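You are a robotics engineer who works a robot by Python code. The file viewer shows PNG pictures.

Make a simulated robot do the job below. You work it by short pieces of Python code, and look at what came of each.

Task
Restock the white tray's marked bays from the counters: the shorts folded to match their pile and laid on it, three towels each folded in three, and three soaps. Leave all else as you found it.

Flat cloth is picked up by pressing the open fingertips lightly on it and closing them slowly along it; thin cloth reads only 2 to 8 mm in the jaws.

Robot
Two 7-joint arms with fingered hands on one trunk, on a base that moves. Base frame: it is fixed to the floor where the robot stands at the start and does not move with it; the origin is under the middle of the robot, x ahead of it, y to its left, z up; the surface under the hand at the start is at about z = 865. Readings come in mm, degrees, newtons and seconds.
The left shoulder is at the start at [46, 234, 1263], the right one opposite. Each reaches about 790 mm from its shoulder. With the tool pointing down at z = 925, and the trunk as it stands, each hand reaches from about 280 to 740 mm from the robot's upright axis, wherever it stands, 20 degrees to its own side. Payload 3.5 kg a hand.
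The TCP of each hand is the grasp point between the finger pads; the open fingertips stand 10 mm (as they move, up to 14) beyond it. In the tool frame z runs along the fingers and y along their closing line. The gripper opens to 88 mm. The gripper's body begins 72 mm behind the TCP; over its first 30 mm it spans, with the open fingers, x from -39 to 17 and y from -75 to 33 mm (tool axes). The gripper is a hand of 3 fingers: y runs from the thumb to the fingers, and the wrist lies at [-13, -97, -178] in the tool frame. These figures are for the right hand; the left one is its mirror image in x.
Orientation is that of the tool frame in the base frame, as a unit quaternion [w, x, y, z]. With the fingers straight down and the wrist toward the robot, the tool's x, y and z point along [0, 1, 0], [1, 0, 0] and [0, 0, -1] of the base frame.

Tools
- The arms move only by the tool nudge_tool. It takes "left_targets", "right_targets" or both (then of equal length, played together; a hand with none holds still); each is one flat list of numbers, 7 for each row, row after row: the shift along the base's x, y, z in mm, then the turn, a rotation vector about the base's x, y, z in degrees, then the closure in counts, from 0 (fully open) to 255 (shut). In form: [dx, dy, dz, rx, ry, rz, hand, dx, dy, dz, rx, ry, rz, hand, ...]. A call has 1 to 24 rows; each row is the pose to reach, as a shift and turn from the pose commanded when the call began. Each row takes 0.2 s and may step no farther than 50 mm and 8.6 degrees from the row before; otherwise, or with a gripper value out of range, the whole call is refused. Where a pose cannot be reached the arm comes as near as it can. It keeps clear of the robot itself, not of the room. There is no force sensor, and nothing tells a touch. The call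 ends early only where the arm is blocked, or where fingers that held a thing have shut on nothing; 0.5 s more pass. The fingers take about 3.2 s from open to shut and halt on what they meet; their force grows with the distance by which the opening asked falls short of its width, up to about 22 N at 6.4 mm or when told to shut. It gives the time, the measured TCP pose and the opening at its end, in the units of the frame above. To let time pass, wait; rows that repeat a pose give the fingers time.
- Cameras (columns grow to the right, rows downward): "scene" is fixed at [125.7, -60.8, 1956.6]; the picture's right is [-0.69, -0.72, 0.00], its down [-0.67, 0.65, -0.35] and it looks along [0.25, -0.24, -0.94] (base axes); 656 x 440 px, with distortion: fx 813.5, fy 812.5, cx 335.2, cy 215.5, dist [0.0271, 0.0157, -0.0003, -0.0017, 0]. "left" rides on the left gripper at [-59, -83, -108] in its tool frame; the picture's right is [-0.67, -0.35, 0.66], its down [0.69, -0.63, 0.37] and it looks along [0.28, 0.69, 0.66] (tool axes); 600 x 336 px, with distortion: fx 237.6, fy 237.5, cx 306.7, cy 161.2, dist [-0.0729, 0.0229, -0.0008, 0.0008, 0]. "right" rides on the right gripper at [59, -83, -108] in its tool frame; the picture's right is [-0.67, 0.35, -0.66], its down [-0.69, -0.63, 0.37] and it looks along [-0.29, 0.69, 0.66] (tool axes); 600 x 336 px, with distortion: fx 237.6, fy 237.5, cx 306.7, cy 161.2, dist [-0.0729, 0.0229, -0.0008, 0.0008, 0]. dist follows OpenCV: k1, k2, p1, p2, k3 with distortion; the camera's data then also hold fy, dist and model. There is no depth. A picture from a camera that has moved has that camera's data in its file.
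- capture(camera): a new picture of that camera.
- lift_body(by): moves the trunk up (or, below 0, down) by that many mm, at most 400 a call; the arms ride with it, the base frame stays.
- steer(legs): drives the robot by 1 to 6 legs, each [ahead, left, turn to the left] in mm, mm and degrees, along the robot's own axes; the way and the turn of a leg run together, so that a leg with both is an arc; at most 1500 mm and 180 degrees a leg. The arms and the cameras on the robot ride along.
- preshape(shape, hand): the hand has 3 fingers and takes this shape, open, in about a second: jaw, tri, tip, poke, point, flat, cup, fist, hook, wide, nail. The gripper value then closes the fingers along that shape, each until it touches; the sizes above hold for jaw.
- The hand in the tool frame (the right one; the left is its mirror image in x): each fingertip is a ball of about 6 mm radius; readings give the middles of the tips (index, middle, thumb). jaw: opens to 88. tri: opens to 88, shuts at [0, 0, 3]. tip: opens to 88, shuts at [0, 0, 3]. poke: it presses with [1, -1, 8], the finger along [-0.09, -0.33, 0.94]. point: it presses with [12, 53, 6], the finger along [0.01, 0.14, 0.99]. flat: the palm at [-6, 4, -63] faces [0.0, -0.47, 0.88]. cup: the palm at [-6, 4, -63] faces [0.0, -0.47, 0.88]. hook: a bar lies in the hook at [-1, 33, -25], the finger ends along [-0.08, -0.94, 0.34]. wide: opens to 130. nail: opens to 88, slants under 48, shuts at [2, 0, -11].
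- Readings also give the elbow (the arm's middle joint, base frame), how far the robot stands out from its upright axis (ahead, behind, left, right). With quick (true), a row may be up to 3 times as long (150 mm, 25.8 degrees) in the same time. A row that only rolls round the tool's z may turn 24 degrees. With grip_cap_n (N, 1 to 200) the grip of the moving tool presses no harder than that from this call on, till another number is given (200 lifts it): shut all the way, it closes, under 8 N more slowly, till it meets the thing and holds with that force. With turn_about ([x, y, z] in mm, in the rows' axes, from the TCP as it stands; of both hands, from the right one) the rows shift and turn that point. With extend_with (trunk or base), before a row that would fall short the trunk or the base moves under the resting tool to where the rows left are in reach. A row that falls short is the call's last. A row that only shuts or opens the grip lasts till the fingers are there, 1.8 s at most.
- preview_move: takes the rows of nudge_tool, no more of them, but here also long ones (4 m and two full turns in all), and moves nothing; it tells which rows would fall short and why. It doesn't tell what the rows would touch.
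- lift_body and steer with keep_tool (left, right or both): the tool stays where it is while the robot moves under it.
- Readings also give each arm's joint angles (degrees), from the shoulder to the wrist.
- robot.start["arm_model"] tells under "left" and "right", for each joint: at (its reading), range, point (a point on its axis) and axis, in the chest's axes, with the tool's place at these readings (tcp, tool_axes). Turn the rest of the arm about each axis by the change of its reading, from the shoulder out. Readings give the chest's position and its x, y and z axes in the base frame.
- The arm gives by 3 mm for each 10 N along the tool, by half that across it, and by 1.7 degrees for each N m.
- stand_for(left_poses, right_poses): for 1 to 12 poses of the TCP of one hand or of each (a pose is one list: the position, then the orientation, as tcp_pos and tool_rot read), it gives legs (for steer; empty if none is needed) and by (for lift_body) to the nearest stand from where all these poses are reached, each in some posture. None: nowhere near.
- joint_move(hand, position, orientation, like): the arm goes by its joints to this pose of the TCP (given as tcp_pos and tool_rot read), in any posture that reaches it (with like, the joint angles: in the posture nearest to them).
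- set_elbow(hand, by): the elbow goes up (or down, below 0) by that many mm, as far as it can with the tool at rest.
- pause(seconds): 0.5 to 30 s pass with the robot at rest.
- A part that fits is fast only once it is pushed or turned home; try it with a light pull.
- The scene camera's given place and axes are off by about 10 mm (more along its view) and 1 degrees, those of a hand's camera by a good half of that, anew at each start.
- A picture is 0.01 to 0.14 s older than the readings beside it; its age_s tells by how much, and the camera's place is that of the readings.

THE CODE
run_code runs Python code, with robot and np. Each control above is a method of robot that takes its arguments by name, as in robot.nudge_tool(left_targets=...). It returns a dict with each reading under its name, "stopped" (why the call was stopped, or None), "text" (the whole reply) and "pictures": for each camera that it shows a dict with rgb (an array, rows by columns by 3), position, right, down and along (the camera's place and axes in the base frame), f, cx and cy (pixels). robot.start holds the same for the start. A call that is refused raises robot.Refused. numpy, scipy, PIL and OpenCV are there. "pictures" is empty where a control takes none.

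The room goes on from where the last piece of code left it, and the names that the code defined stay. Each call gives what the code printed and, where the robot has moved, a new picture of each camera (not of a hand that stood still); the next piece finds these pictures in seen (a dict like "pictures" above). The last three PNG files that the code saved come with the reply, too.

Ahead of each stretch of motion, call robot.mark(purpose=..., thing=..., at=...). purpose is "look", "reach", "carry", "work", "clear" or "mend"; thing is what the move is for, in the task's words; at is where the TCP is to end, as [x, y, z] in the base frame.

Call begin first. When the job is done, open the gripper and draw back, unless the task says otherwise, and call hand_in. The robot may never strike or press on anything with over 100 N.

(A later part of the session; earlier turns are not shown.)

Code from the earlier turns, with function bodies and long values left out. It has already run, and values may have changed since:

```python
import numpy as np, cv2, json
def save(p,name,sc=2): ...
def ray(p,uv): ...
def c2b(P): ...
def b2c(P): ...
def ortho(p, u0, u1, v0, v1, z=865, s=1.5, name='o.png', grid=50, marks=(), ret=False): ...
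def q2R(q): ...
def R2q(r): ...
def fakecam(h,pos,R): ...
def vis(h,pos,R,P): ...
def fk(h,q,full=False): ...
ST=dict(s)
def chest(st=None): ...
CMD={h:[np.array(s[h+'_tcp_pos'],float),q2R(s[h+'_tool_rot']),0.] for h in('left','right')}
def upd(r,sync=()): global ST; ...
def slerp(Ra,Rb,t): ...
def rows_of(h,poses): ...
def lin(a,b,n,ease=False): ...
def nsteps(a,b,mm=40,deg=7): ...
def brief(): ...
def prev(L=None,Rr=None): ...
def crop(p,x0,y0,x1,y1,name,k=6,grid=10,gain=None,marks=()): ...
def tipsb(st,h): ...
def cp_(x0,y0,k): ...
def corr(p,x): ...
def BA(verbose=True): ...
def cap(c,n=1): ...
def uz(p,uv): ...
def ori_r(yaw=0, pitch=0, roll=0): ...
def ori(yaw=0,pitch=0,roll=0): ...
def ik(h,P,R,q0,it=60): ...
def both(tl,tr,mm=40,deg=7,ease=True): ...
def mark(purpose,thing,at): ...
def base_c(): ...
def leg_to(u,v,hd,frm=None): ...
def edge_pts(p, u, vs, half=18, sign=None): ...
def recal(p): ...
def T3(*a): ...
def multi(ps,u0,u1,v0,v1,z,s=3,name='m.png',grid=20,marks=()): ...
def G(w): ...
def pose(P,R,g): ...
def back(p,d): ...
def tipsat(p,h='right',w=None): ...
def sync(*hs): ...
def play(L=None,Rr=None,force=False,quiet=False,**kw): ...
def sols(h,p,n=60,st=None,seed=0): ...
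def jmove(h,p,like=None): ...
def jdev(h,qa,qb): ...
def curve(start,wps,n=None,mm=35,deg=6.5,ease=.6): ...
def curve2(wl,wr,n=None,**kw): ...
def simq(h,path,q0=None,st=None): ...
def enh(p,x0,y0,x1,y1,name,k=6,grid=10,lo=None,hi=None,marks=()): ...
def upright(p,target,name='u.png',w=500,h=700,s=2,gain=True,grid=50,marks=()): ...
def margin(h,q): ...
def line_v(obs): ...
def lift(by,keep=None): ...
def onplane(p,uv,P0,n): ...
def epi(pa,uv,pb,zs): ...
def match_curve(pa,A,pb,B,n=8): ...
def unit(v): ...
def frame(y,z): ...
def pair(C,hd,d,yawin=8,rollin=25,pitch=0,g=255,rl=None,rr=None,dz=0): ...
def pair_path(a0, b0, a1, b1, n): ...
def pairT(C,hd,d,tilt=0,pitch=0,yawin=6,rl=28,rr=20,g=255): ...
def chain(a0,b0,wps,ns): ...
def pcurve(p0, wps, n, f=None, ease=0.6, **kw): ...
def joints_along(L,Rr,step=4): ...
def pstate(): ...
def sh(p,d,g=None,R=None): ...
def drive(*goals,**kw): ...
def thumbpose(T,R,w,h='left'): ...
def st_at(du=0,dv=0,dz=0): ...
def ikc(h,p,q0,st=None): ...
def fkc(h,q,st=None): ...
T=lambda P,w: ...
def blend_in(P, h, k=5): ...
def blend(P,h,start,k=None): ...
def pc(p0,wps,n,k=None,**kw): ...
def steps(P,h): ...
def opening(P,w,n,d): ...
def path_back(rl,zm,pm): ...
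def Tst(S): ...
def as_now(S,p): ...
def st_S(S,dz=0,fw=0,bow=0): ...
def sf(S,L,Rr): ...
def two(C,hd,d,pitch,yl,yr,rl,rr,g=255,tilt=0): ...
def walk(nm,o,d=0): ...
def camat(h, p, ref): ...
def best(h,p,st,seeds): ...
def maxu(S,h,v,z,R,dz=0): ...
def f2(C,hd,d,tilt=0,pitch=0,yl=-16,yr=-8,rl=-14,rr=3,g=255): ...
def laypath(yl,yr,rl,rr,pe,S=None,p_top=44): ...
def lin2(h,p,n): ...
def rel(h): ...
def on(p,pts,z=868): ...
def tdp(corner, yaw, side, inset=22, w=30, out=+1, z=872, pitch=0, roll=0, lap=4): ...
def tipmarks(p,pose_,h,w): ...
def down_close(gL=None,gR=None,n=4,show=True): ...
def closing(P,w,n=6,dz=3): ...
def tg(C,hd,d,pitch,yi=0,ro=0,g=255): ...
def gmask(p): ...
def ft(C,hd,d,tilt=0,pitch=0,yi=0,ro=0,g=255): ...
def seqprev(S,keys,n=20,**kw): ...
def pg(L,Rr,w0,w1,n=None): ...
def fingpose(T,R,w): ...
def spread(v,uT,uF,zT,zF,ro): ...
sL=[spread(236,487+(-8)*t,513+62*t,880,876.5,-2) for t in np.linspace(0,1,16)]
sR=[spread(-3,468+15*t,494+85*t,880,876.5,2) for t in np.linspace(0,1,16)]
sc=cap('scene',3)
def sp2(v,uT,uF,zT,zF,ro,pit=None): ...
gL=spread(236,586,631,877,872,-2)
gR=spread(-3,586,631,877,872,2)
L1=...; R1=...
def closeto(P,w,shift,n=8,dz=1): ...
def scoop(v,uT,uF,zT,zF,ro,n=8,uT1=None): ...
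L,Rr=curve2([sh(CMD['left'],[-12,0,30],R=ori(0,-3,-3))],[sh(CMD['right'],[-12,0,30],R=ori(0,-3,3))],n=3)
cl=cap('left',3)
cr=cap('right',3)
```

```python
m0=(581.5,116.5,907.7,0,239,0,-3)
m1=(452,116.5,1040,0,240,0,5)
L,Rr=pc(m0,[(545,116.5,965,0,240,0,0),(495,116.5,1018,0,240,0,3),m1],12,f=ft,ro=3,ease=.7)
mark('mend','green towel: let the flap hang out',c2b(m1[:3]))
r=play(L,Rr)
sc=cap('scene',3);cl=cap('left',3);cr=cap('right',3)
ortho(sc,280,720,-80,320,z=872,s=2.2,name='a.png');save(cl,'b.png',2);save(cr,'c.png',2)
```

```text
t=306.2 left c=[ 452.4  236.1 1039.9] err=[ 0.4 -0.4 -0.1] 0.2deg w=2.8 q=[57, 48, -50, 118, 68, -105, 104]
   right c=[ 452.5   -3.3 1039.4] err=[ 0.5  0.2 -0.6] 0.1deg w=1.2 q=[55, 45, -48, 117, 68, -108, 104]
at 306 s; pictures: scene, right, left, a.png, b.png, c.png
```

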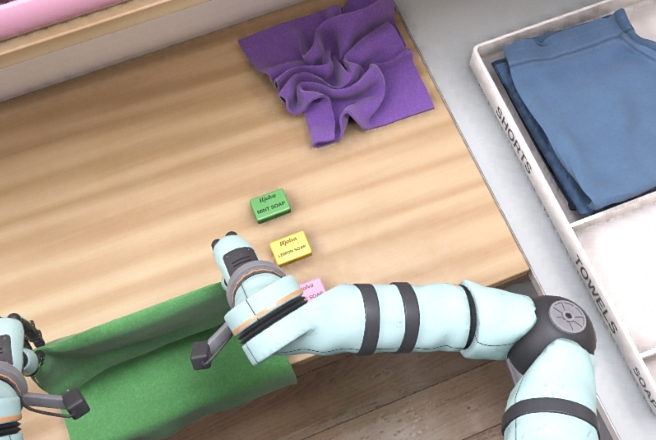

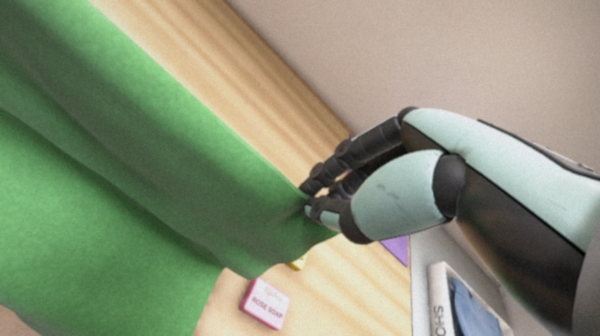

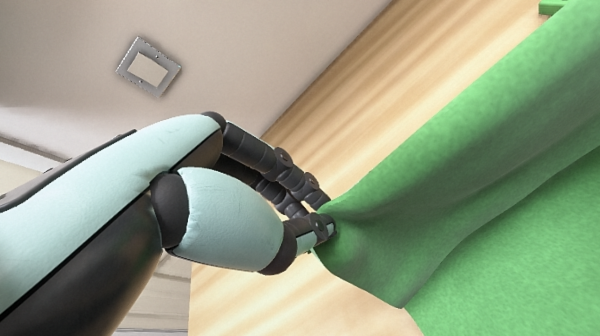

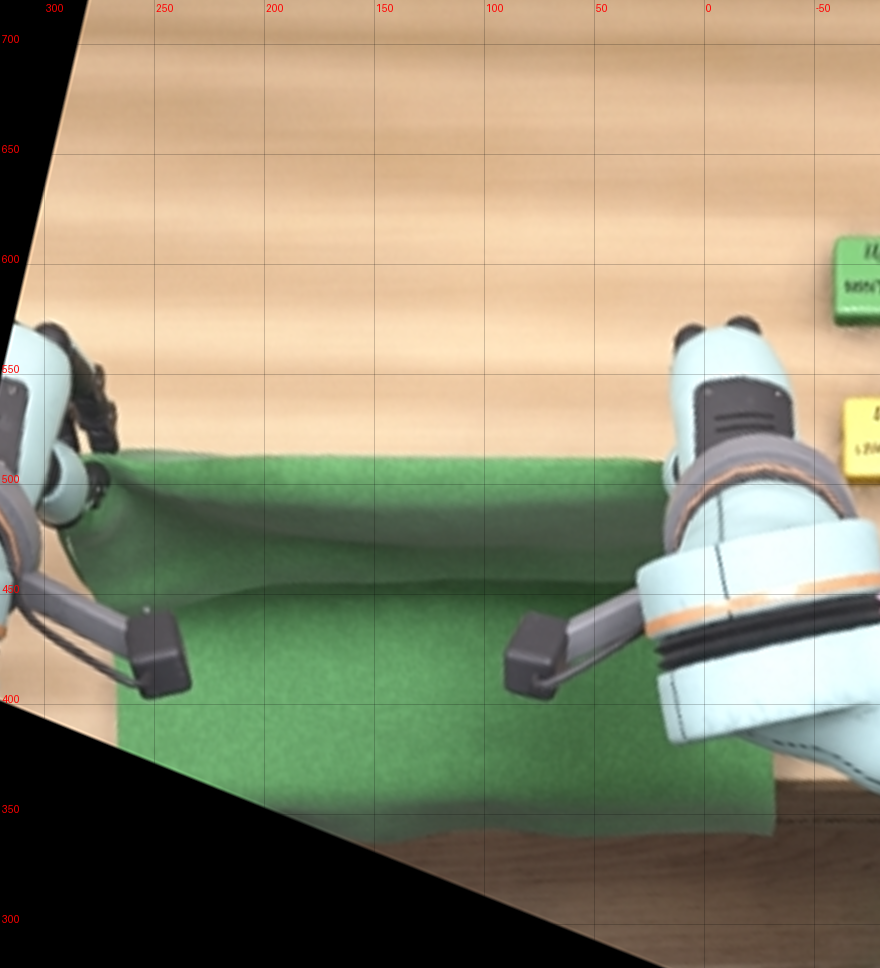

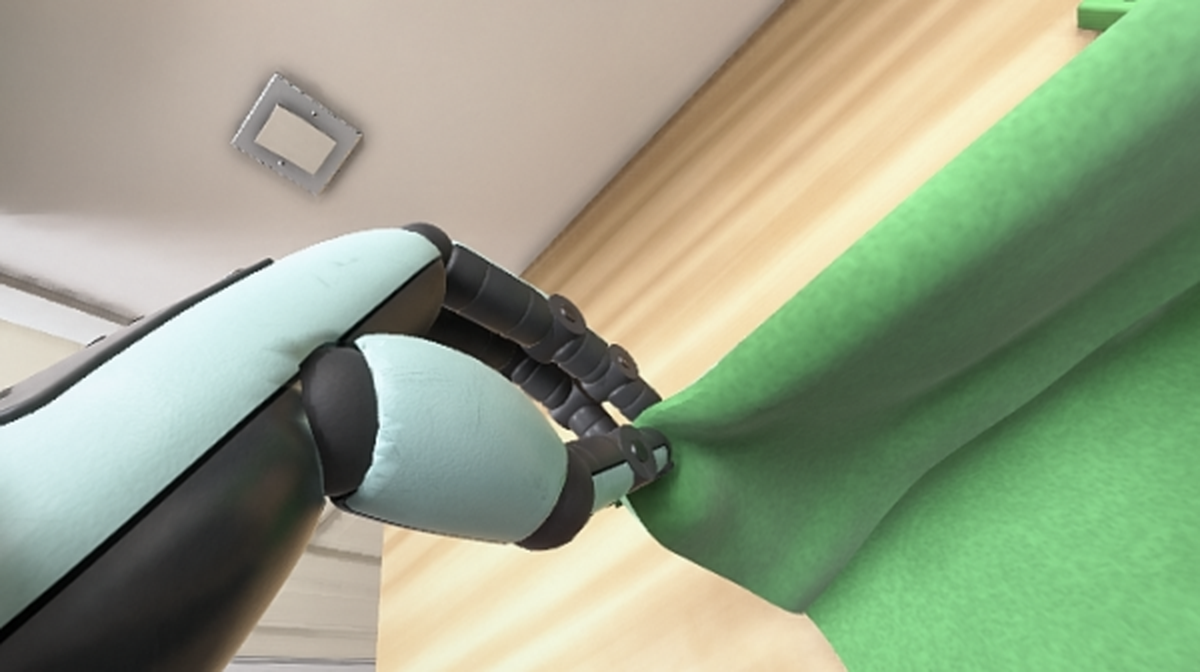

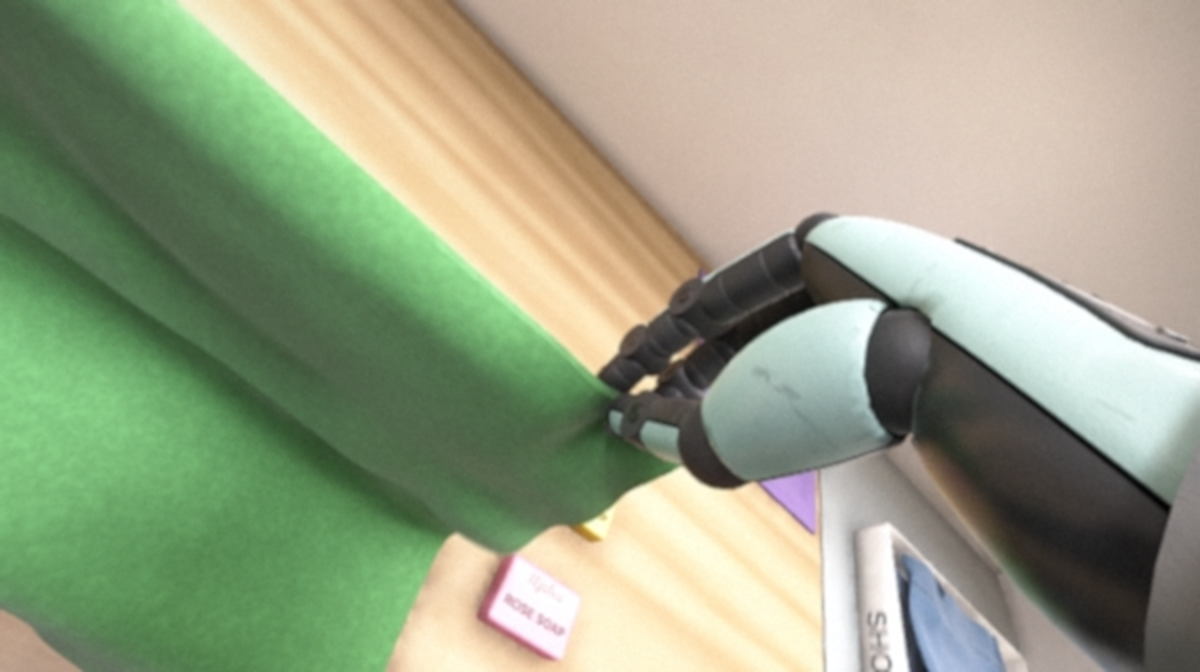

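```python
def genh(p,x0,y0,x1,y1,name,k=4,grid=20,marks=()):
    g=p['rgb'][...,1].astype(float);sub=g[y0:y1,x0:x1];lo,hi=np.percentile(sub,[1,70])
    q=dict(p);q['rgb']=np.repeat(np.clip((g-lo*.9)/(hi-lo*.9),0,1)[...,None]*255,3,2);crop(q,x0,y0,x1,y1,name,k=k,grid=grid,marks=marks)
genh(cl,300,100,600,336,'a.png');genh(cr,0,60,320,336,'b.png');genh(sc,30,270,300,440,'c.png',k=5)
```

```text
at 306 s; pictures: a.png, b.png, c.png
```

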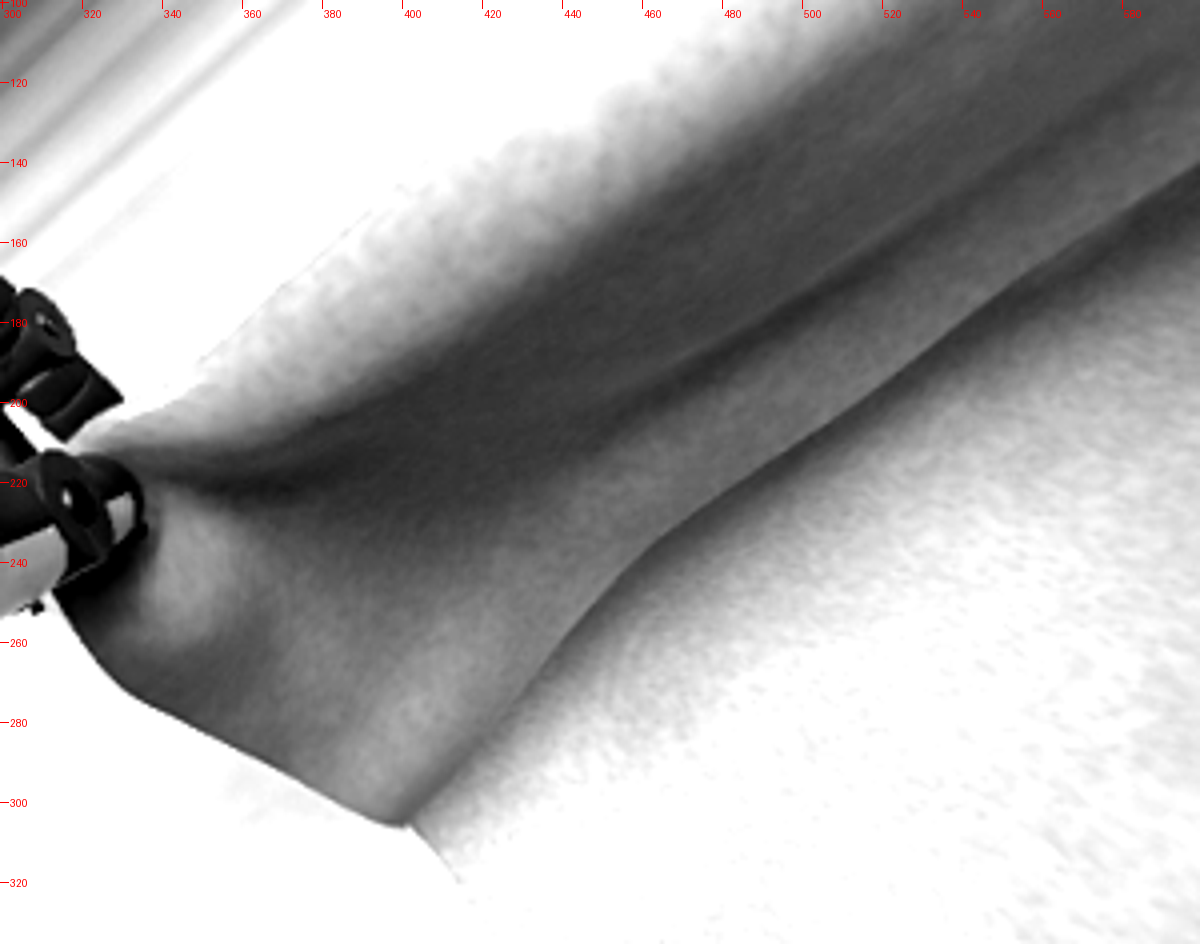

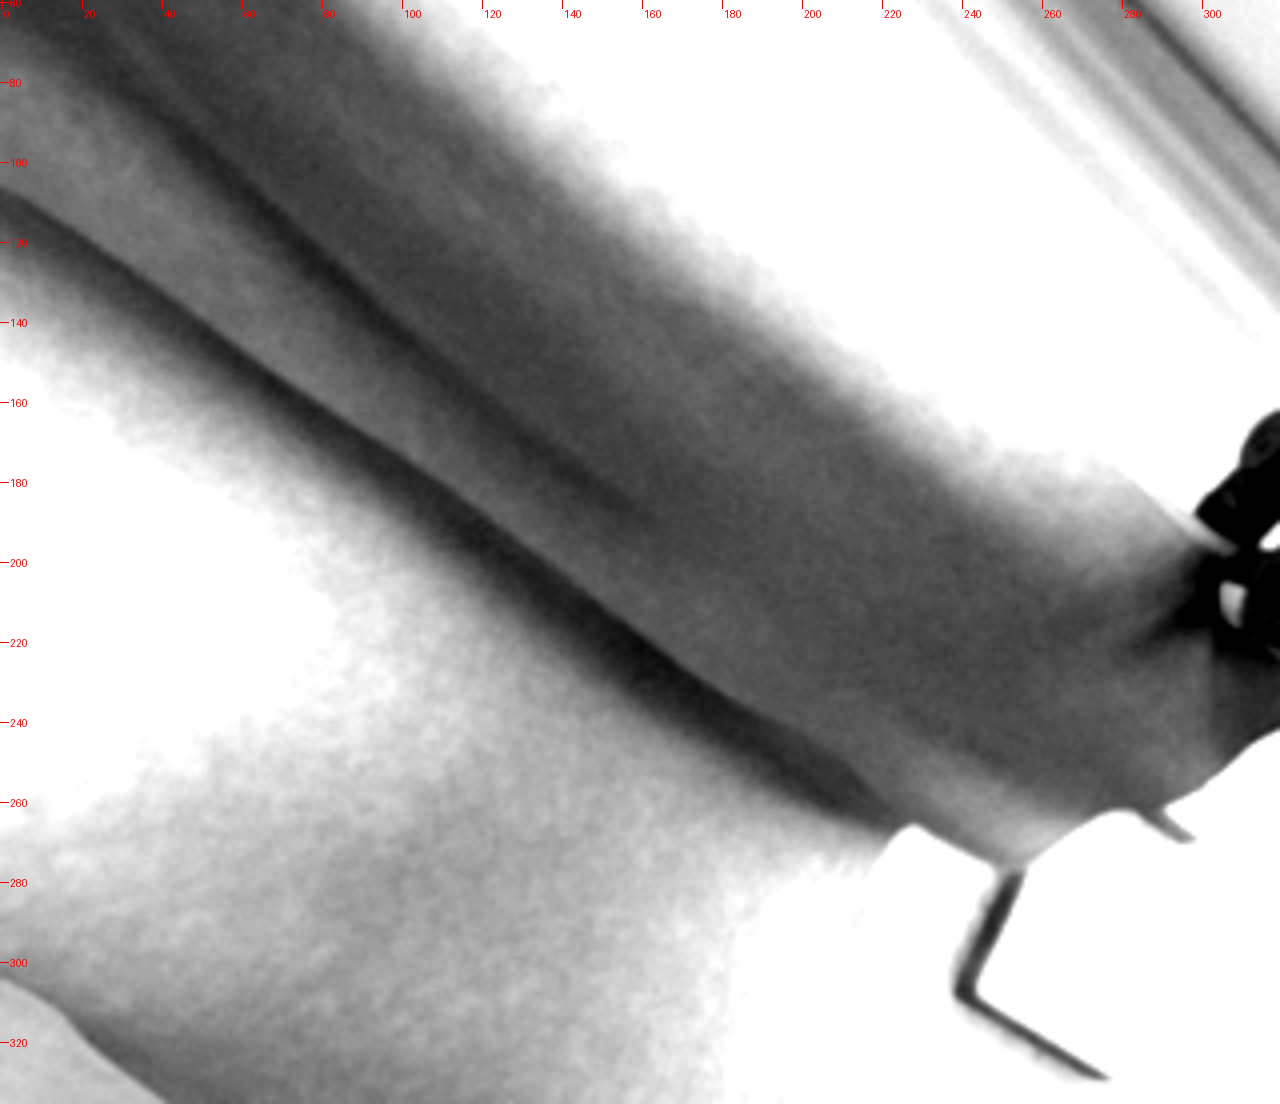

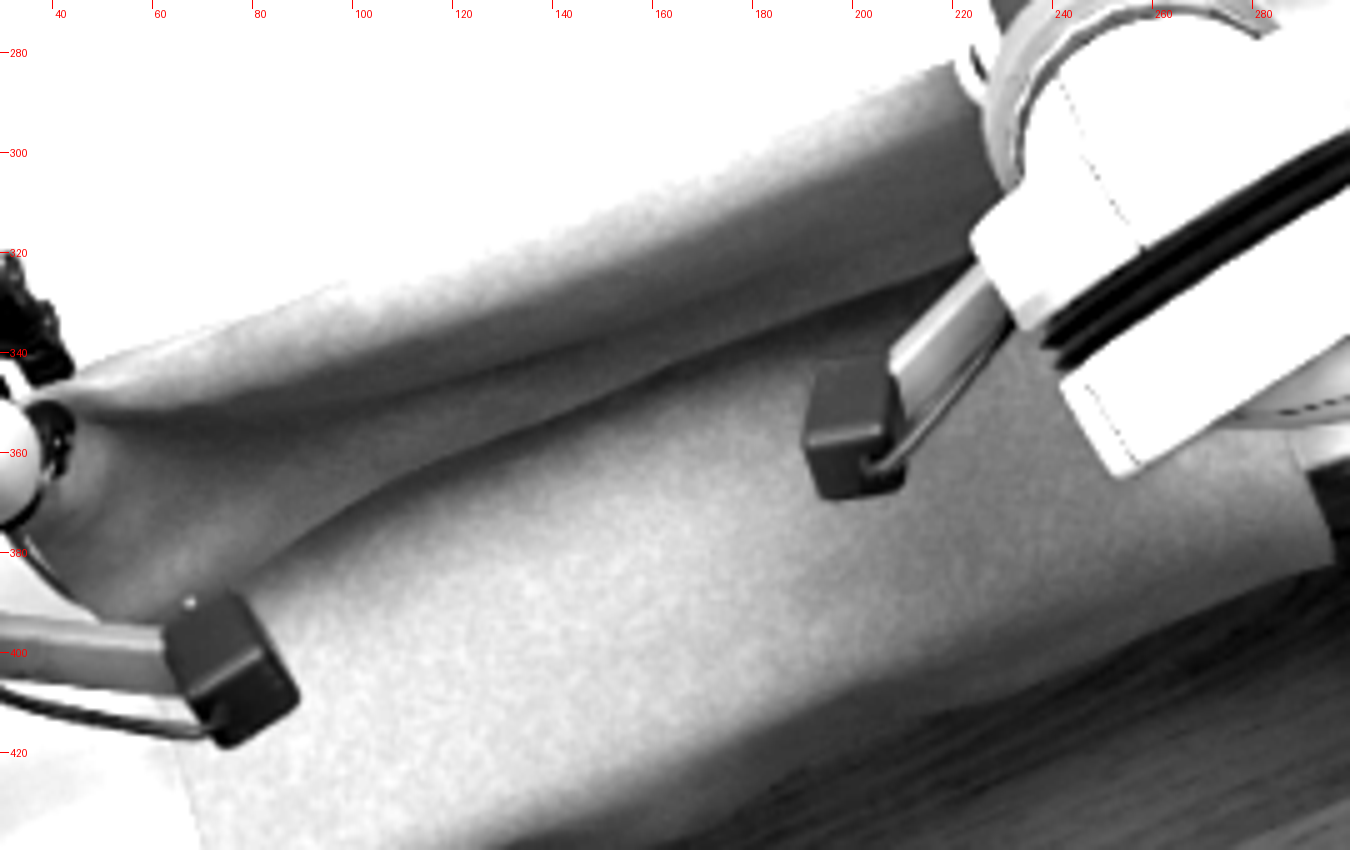

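```python
Esc=[(70,391),(80,386),(95,375),(115,363),(140,353),(165,342),(195,331),(222,322)]
m=match_curve(cl,[(425,275),(440,258),(462,236),(500,210),(550,172),(599,141)],sc,Esc,n=6);print(np.c_[b2c(m[:,:3]),m[:,3]].round(1))
m=match_curve(cr,[(0,106),(60,148),(120,191),(180,233)],sc,Esc,n=5);print(np.c_[b2c(m[:,:3]),m[:,3]].round(1))
```

```text
[[461.9 248.2 803.6   0.2]
 [464.2 194.9 835.4   0. ]
 [562.6 108.6 504.1   0. ]
 [457.9 115.9 868.2   0.1]
 [438.3 107.9 936.4   0.3]
 [423.  110.6 986.6   0. ]]
[[437.5 186.1 923.5   0.1]
 [451.5 175.  881.9   0. ]
 [456.7 137.3 867.8   0.1]
 [458.9  88.8 863.2   0. ]
 [446.8  36.6 899.2   0.1]]
at 306 s; pictures: none, as the robot has not moved
```

```python
Bsc=[(170,438),(190,428),(215,417),(235,410),(260,397),(295,383)]
crop(sc,130,360,310,440,'a.png',k=7,grid=10);crop(cr,0,280,120,336,'b.png',k=8,grid=10)
for uv in [(0,304),(15,314),(40,336)]:
    c,v=ray(cr,np.array([uv],float));c=b2c(c);v=b2c(v[0]);print(c.round(),[(c+v*(z-c[2])/v[2]).round().tolist() for z in(860,840,820)])
for uv in [(190,421),(215,413),(235,410),(295,383)]:
    print([on(sc,[uv],z)[0].round().tolist() for z in(860,840,820)])
```

```text
[ 362.   54. 1137.] [[356.0, 97.0, 860.0], [356.0, 100.0, 840.0], [356.0, 103.0, 820.0]]
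[ 362.   54. 1137.] [[355.0, 86.0, 860.0], [354.0, 88.0, 840.0], [354.0, 90.0, 820.0]]
[ 362.   54. 1137.] [[350.0, 64.0, 860.0], [349.0, 64.0, 840.0], [348.0, 65.0, 820.0]]
[347.0, 350.0, 354.0]
[344.0, 348.0, 352.0]
[338.0, 342.0, 345.0]
[342.0, 345.0, 349.0]
at 306 s; pictures: a.png, b.png
```

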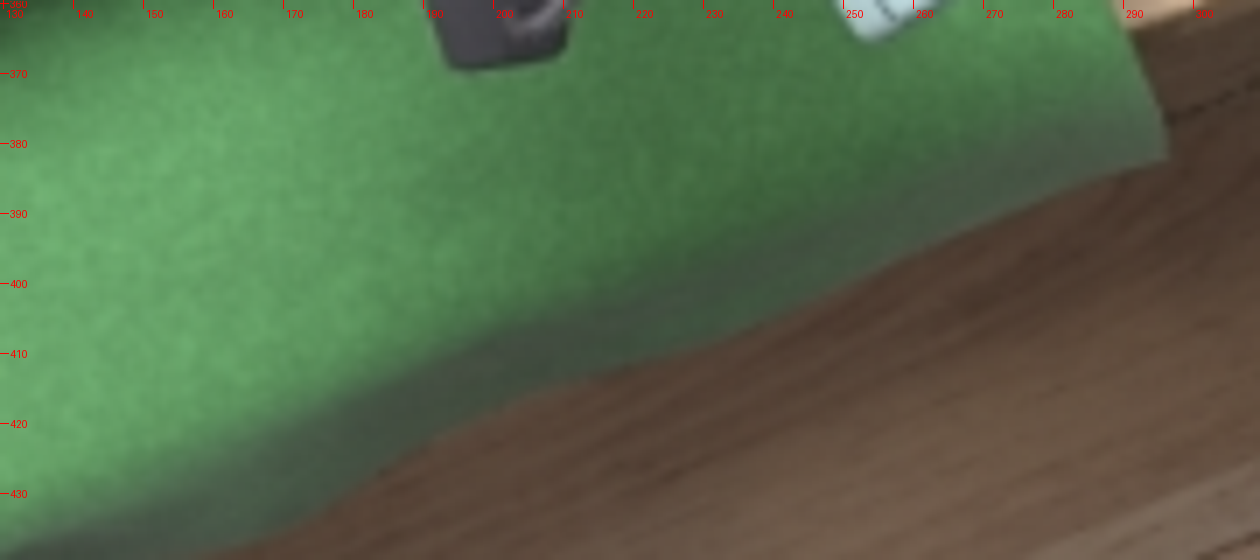

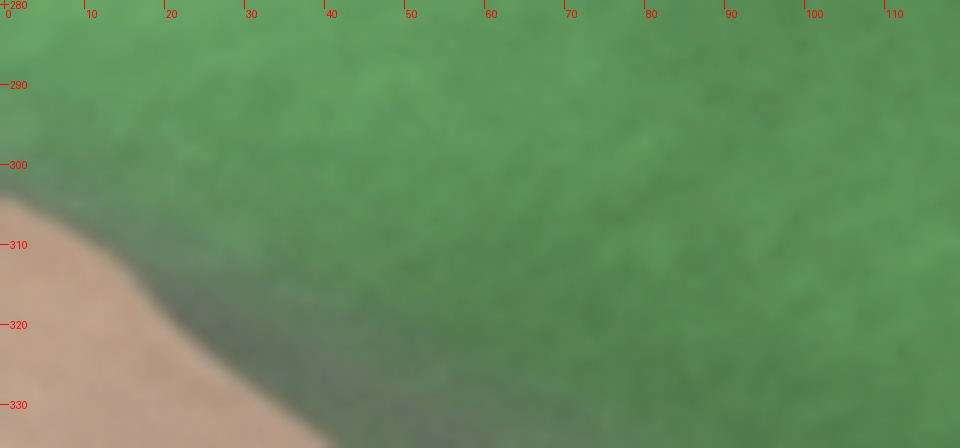

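```python
VG=116.5
m2=(351,VG,881,0,240,0,62)
L,Rr=pc(m1,[(540,VG,1038,0,240,0,5)],7,f=ft,ro=3,ease=.8)
mark('work','green towel: fold the second third',c2b(m2[:3]))
r=play(L,Rr,quiet=True)
sc=cap('scene',3);ortho(sc,280,720,-80,320,z=868,s=2.2,name='a.png')
L,Rr=pc((540,VG,1038,0,240,0,5),[(505,VG,1022,0,240,0,8),(484,VG,1009,0,240,0,12),(450,VG,984,0,240,0,22),(404,VG,942,0,240,0,40),(366,VG,900,0,240,0,55),m2],20,f=ft,ro=3,ease=.5)
print(prev(L,Rr),steps(L,'left'));joints_along(L,None,5)
```

```text
every row is in reach (np.float64(17.0), np.float64(3.8))
l 4 [ 51  45 -53 114  48 -95 101] 0 tcp [ 478.  236. 1005.] elb [ 220.  515. 1119.] wr [ 342.  258. 1153.]
l 9 [ 37  45 -63 124  10 -93 113] 0 tcp [425. 236. 962.] elb [ 165.  530. 1067.] wr [ 248.  255. 1063.]
l 14 [ 26  41 -75 116 -28 -94 130] 0 tcp [379. 237. 915.] elb [ 114.  521. 1023.] wr [180. 250. 955.]
l 19 [  20   36  -80  103  -47 -100  145] 0 tcp [351. 236. 881.] elb [ 84. 503. 997.] wr [144. 248. 878.]
at 309 s; pictures: scene, right, left, a.png
```

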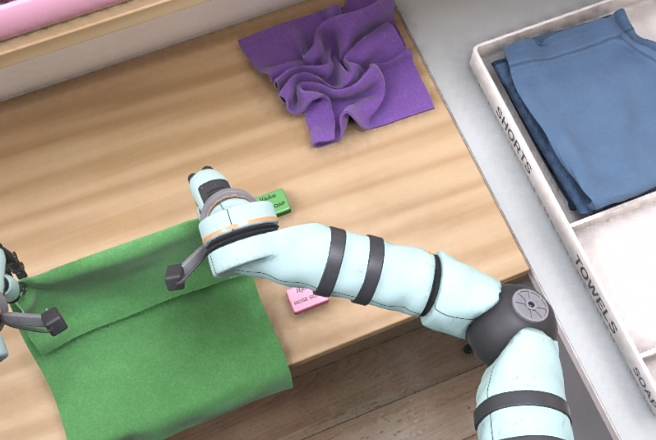

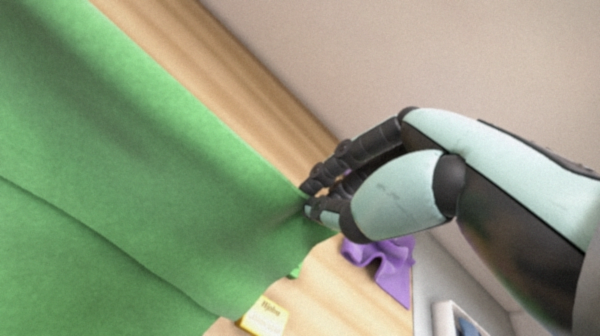

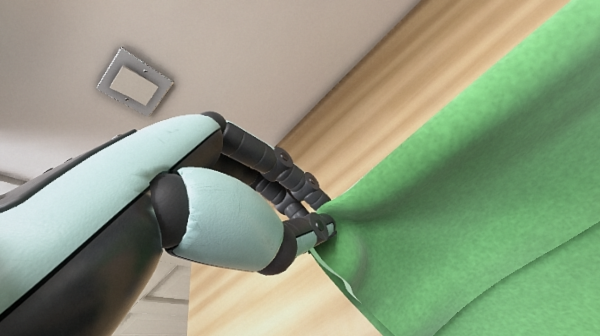

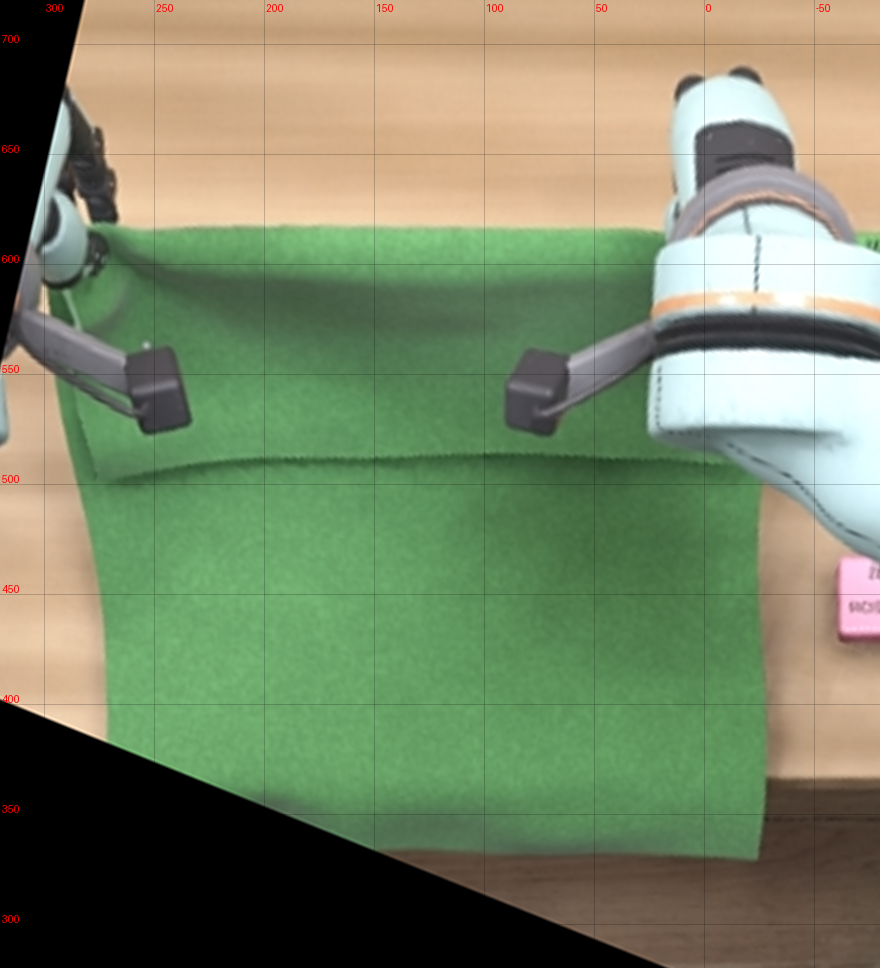

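```python
m2=(346,VG+2,879,0,240,0,64)
L,Rr=pc((540,VG,1038,0,240,0,5),[(500,VG,1022,0,240,0,8),(478,VG,1009,0,240,0,12),(444,VG+1,984,0,240,0,22),(398,VG+1,942,0,240,0,40),(361,VG+2,899,0,240,0,56),m2],20,f=ft,ro=3,ease=.5)
r=play(L,Rr)
sc=cap('scene',3);cl=cap('left',3);cr=cap('right',3)
ortho(sc,280,620,-80,320,z=876,s=2.4,name='a.png');save(cl,'b.png',2);save(cr,'c.png',2)
```

```text
t=313.8 left c=[345.5 238.3 878.9] err=[-0.5 -0.2 -0.1] 0.5deg w=2.0 q=[20, 36, -80, 101, -50, -101, 147]
   right c=[346.4  -0.7 879.3] err=[0.4 0.8 0.3] 0.4deg w=1.0 q=[20, 34, -80, 101, -49, -101, 146]
at 314 s; pictures: scene, right, left, a.png, b.png, c.png
```

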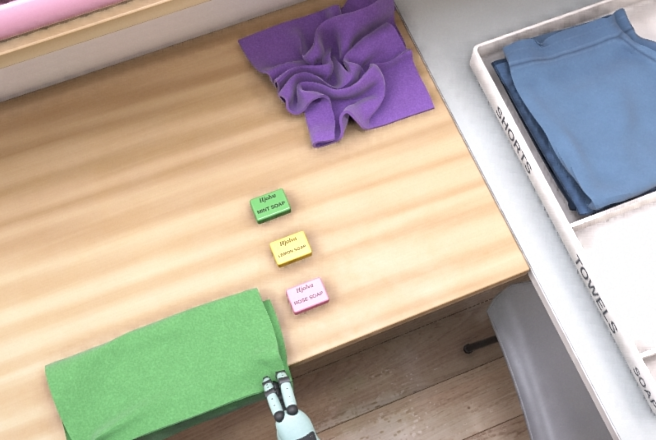

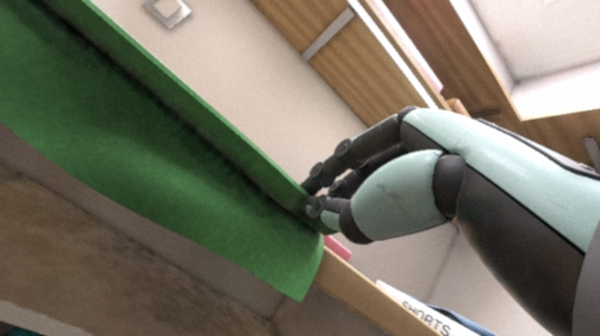

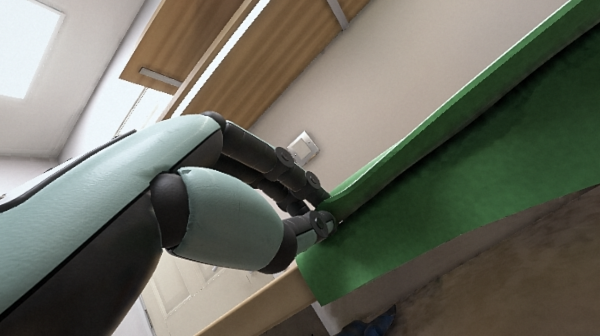

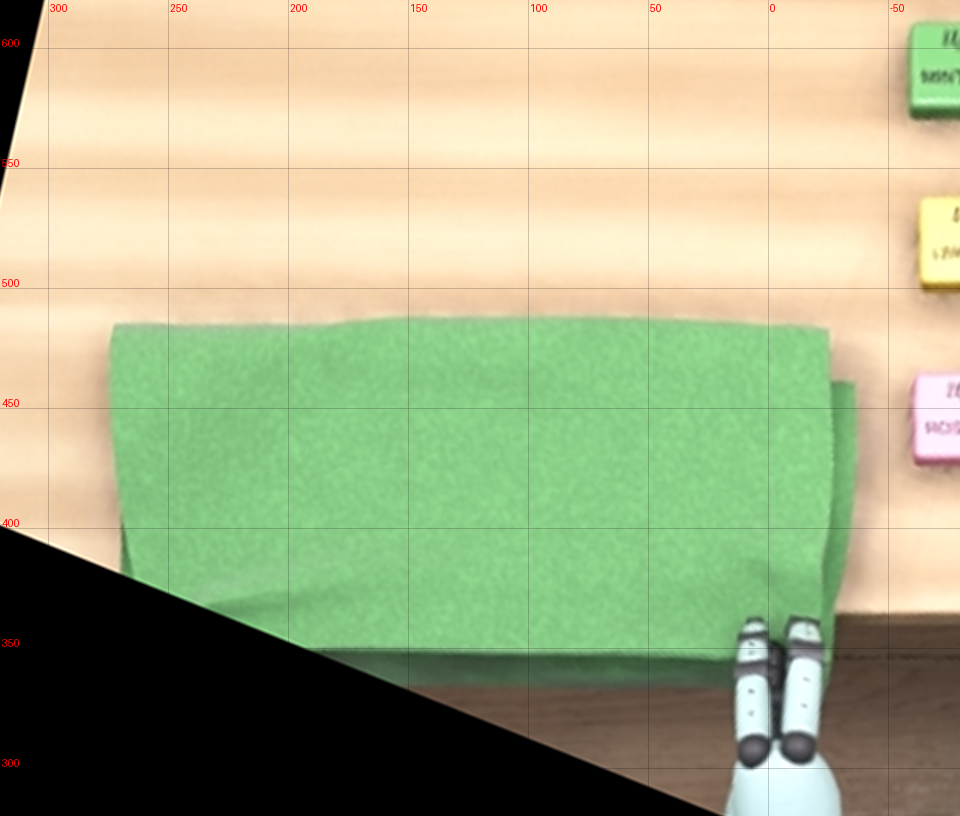

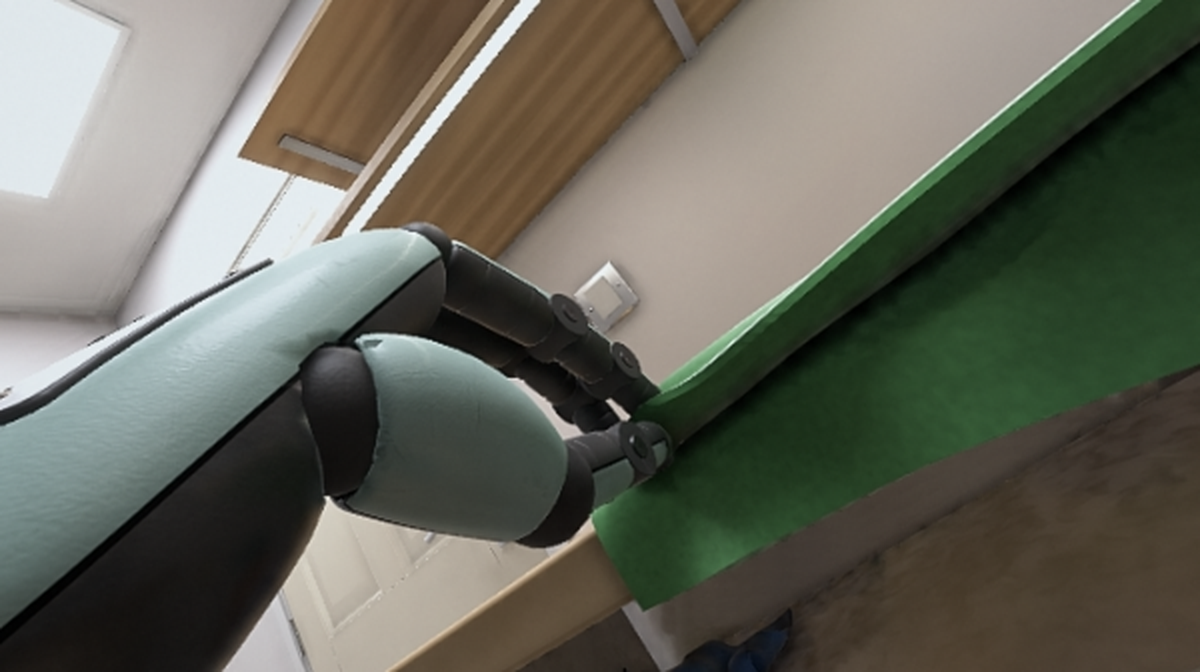

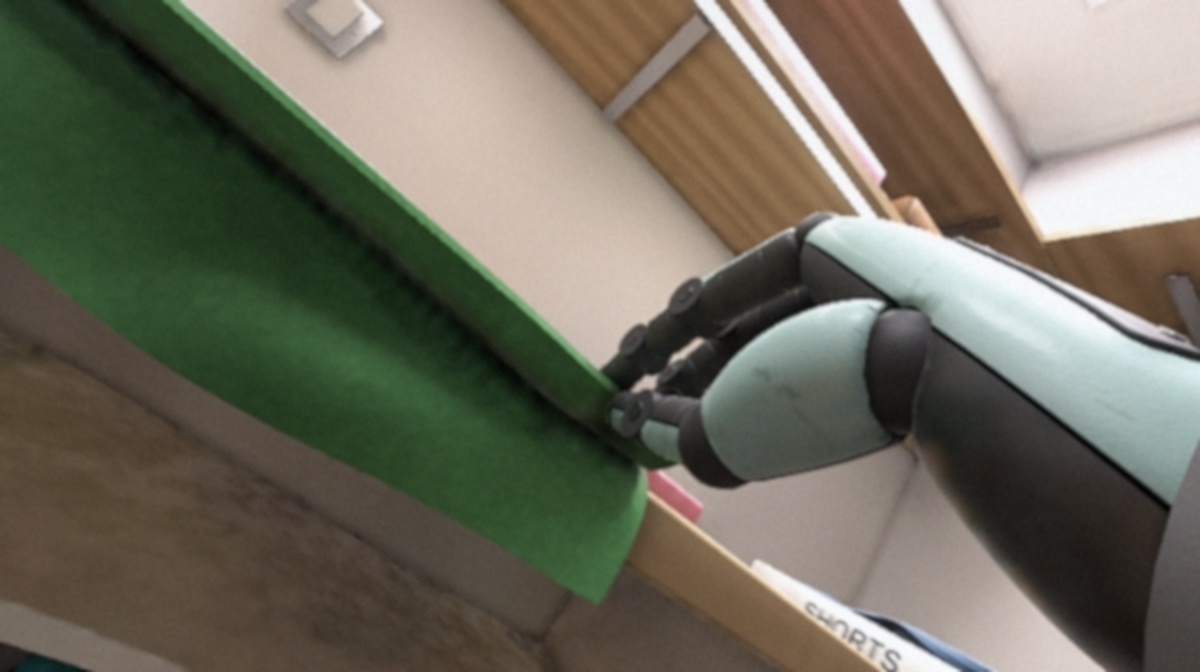

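```python
for p,pts in((cl,[(322,305),(380,272),(450,238),(520,208),(590,185)]),(cr,[(299,302),(230,263),(160,226),(90,186),(10,130)])):
    for uv in pts:
        # intersect with the scene camera's sight plane through the drooping edge (u=334 at z=876)
        P0=c2b([334,0,876]);dv=unit(P0-c2b([139,0,1957]));n=np.cross(dv,c2b([0,1,0]))
        print(np.round(b2c(onplane(p,np.array([uv],float),P0,n))),end=' ')
    print()
crop(sc,230,275,310,400,'a.png',k=9,grid=10)
```

```text
[[340. 259. 843.]] [[340. 224. 842.]] [[341. 191. 839.]] [[341. 164. 835.]] [[342. 142. 829.]] 
[[342. -26. 830.]] [[343.  21. 828.]] [[343.  58. 825.]] [[344.  91. 823.]] [[343. 124. 825.]]
at 314 s; pictures: a.png
```

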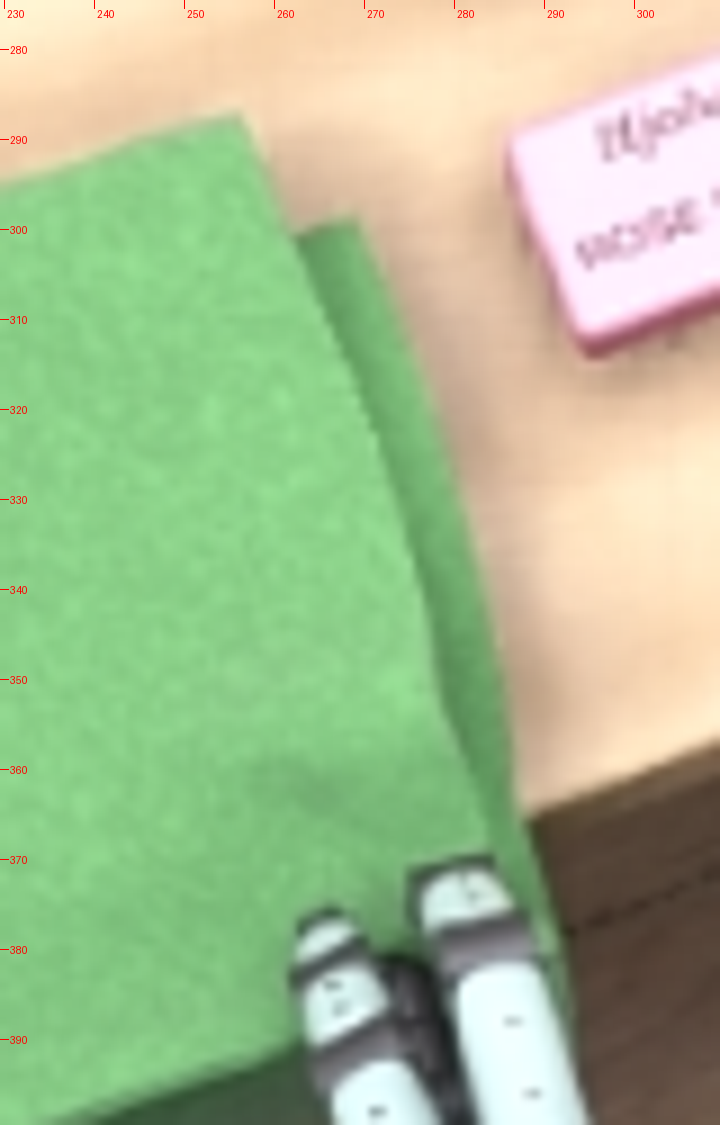

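```python
m3=(541,VG+2,1059,0,240,2,5)
L,Rr=pc(m2,[(361,VG+2,899,0,240,0,56),(404,VG+2,944,0,240,0,40),(470,VG+2,1003,0,240,0,17),m3],18,f=ft,ro=3,ease=.7)
L2,R2=pcurve(m3,[(492,VG+2,1012,0,240,0,9),(467,VG+2,996,0,240,0,14),(436,VG+2,972,0,240,0,25),(395,VG+2,935,0,240,0,42),(360,VG+2,897,0,240,0,57),m2],22,f=ft,ro=3,ease=.7)
mark('mend','green towel: lay the second fold flush',c2b(m2[:3]))
r=play(L,Rr,quiet=True)
sc=cap('scene',3);ortho(sc,280,720,-80,320,z=868,s=1.6,name='d.png')
r=play(L2,R2)
sc=cap('scene',3);cl=cap('left',3);cr=cap('right',3)
ortho(sc,280,620,-80,320,z=876,s=2.4,name='a.png');save(cl,'b.png',2);save(cr,'c.png',2)
```

```text
t=323.0 left c=[345.4 237.1 879.4] err=[-0.6 -1.4  0.4] 0.2deg w=0.5 q=[19, 36, -79, 102, -51, -100, 146]
   right c=[346.   -1.1 879.7] err=[0.  0.4 0.7] 0.4deg w=1.0 q=[19, 34, -79, 101, -51, -100, 145]
at 323 s; pictures: scene, a.png, b.png, c.png
```

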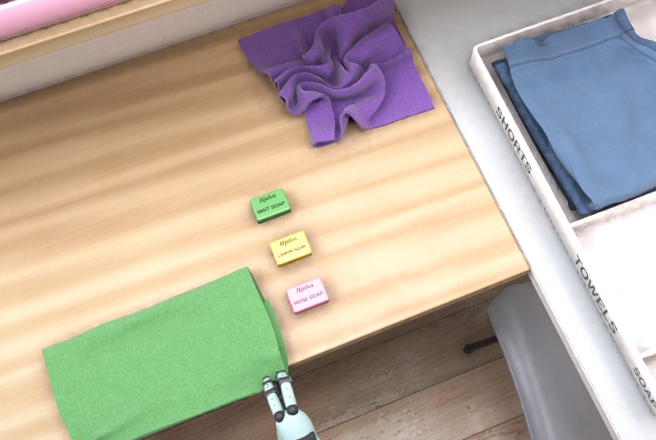

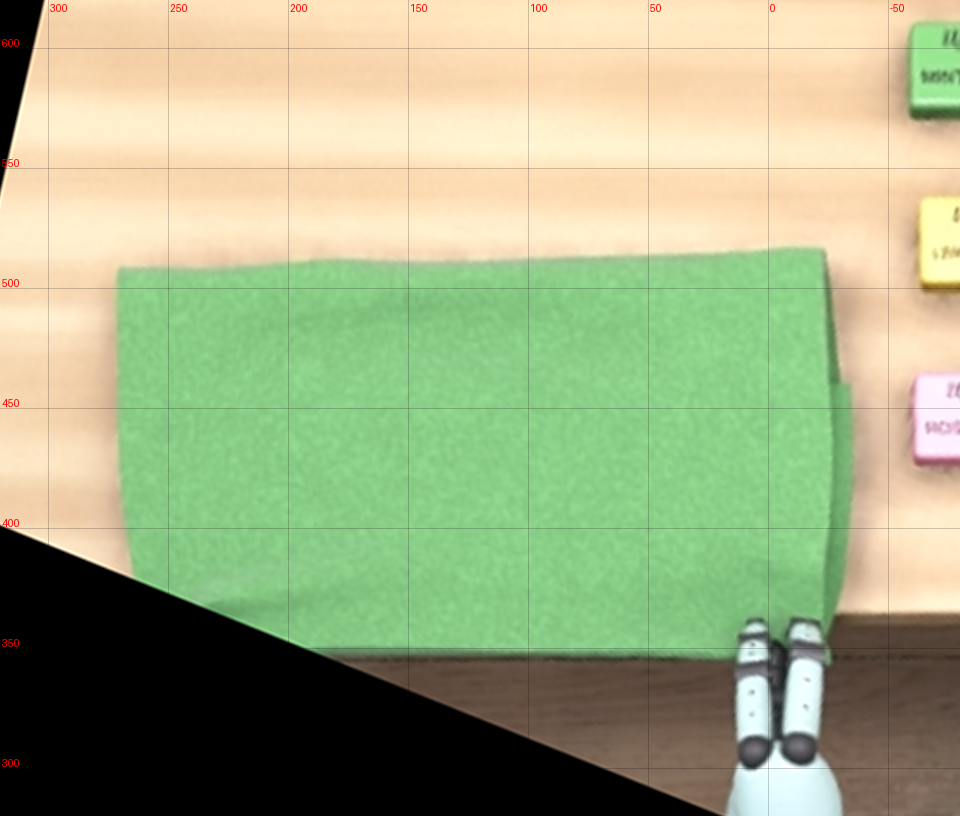

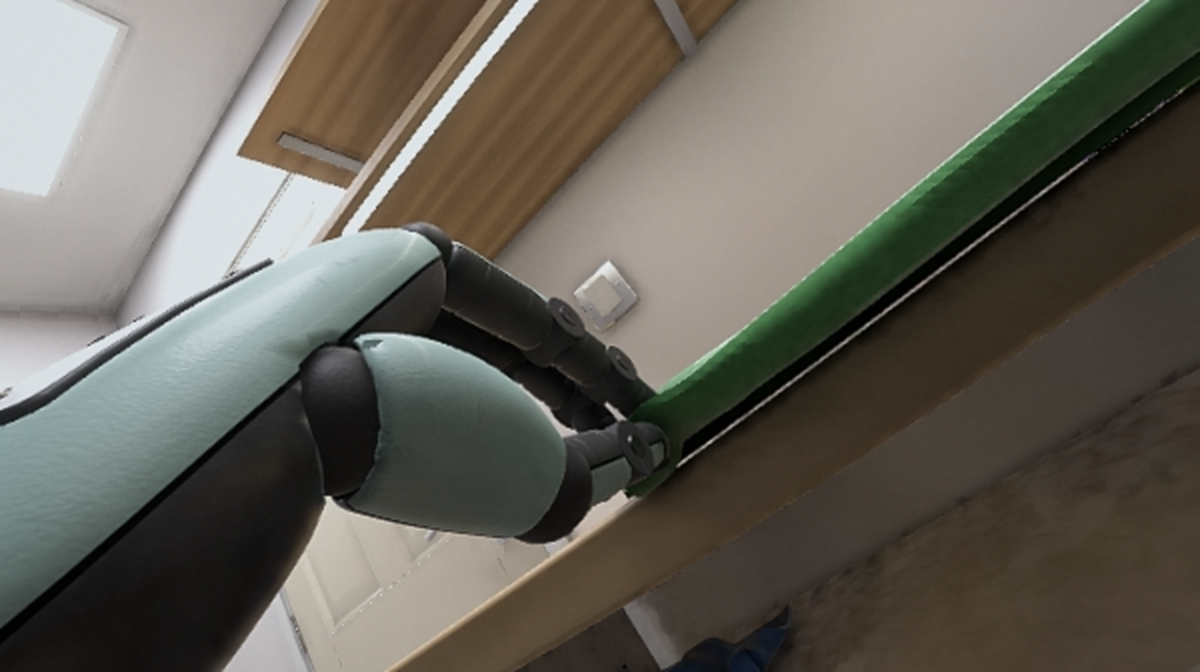

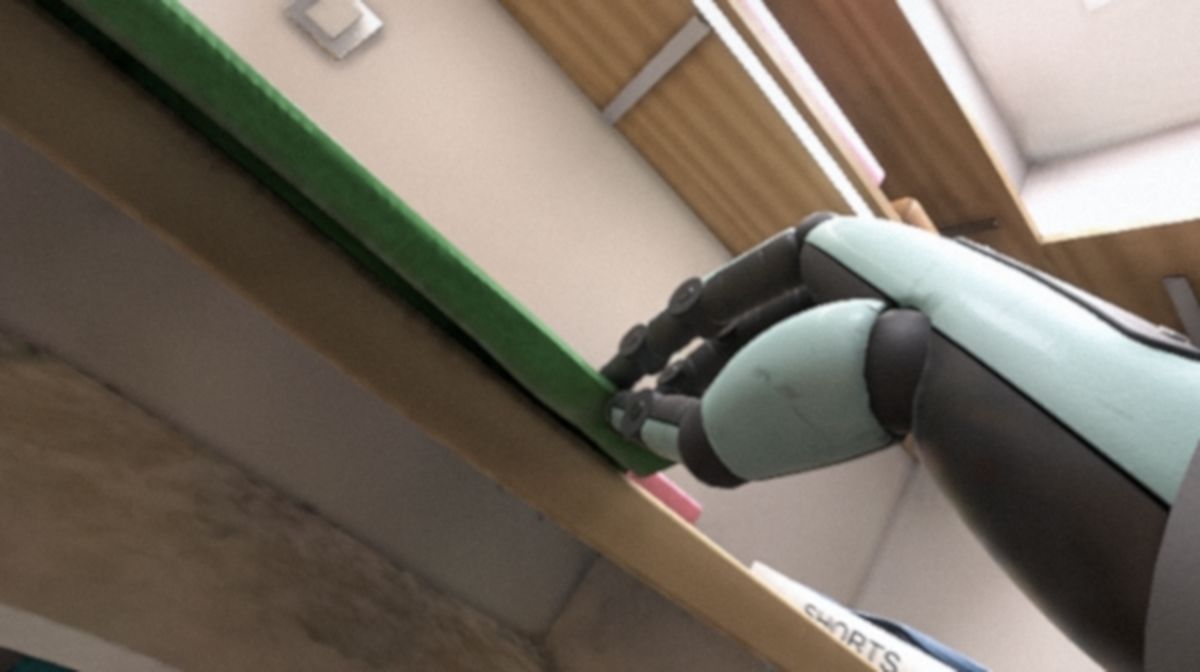

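```python
import time
print(pstate())
brief()
```

```text
(array([346. , 118.5, 879. ]), np.float64(240.00000000000003))
at 323 s; pictures: none, as the robot has not moved
```

```python
ps=cap('scene'); pl=cap('left'); pr=cap('right')
save(ps,'s.png',2); save(pl,'l.png',2); save(pr,'r.png',2)
```

```text
at 323 s; pictures: s.png, l.png, r.png
```

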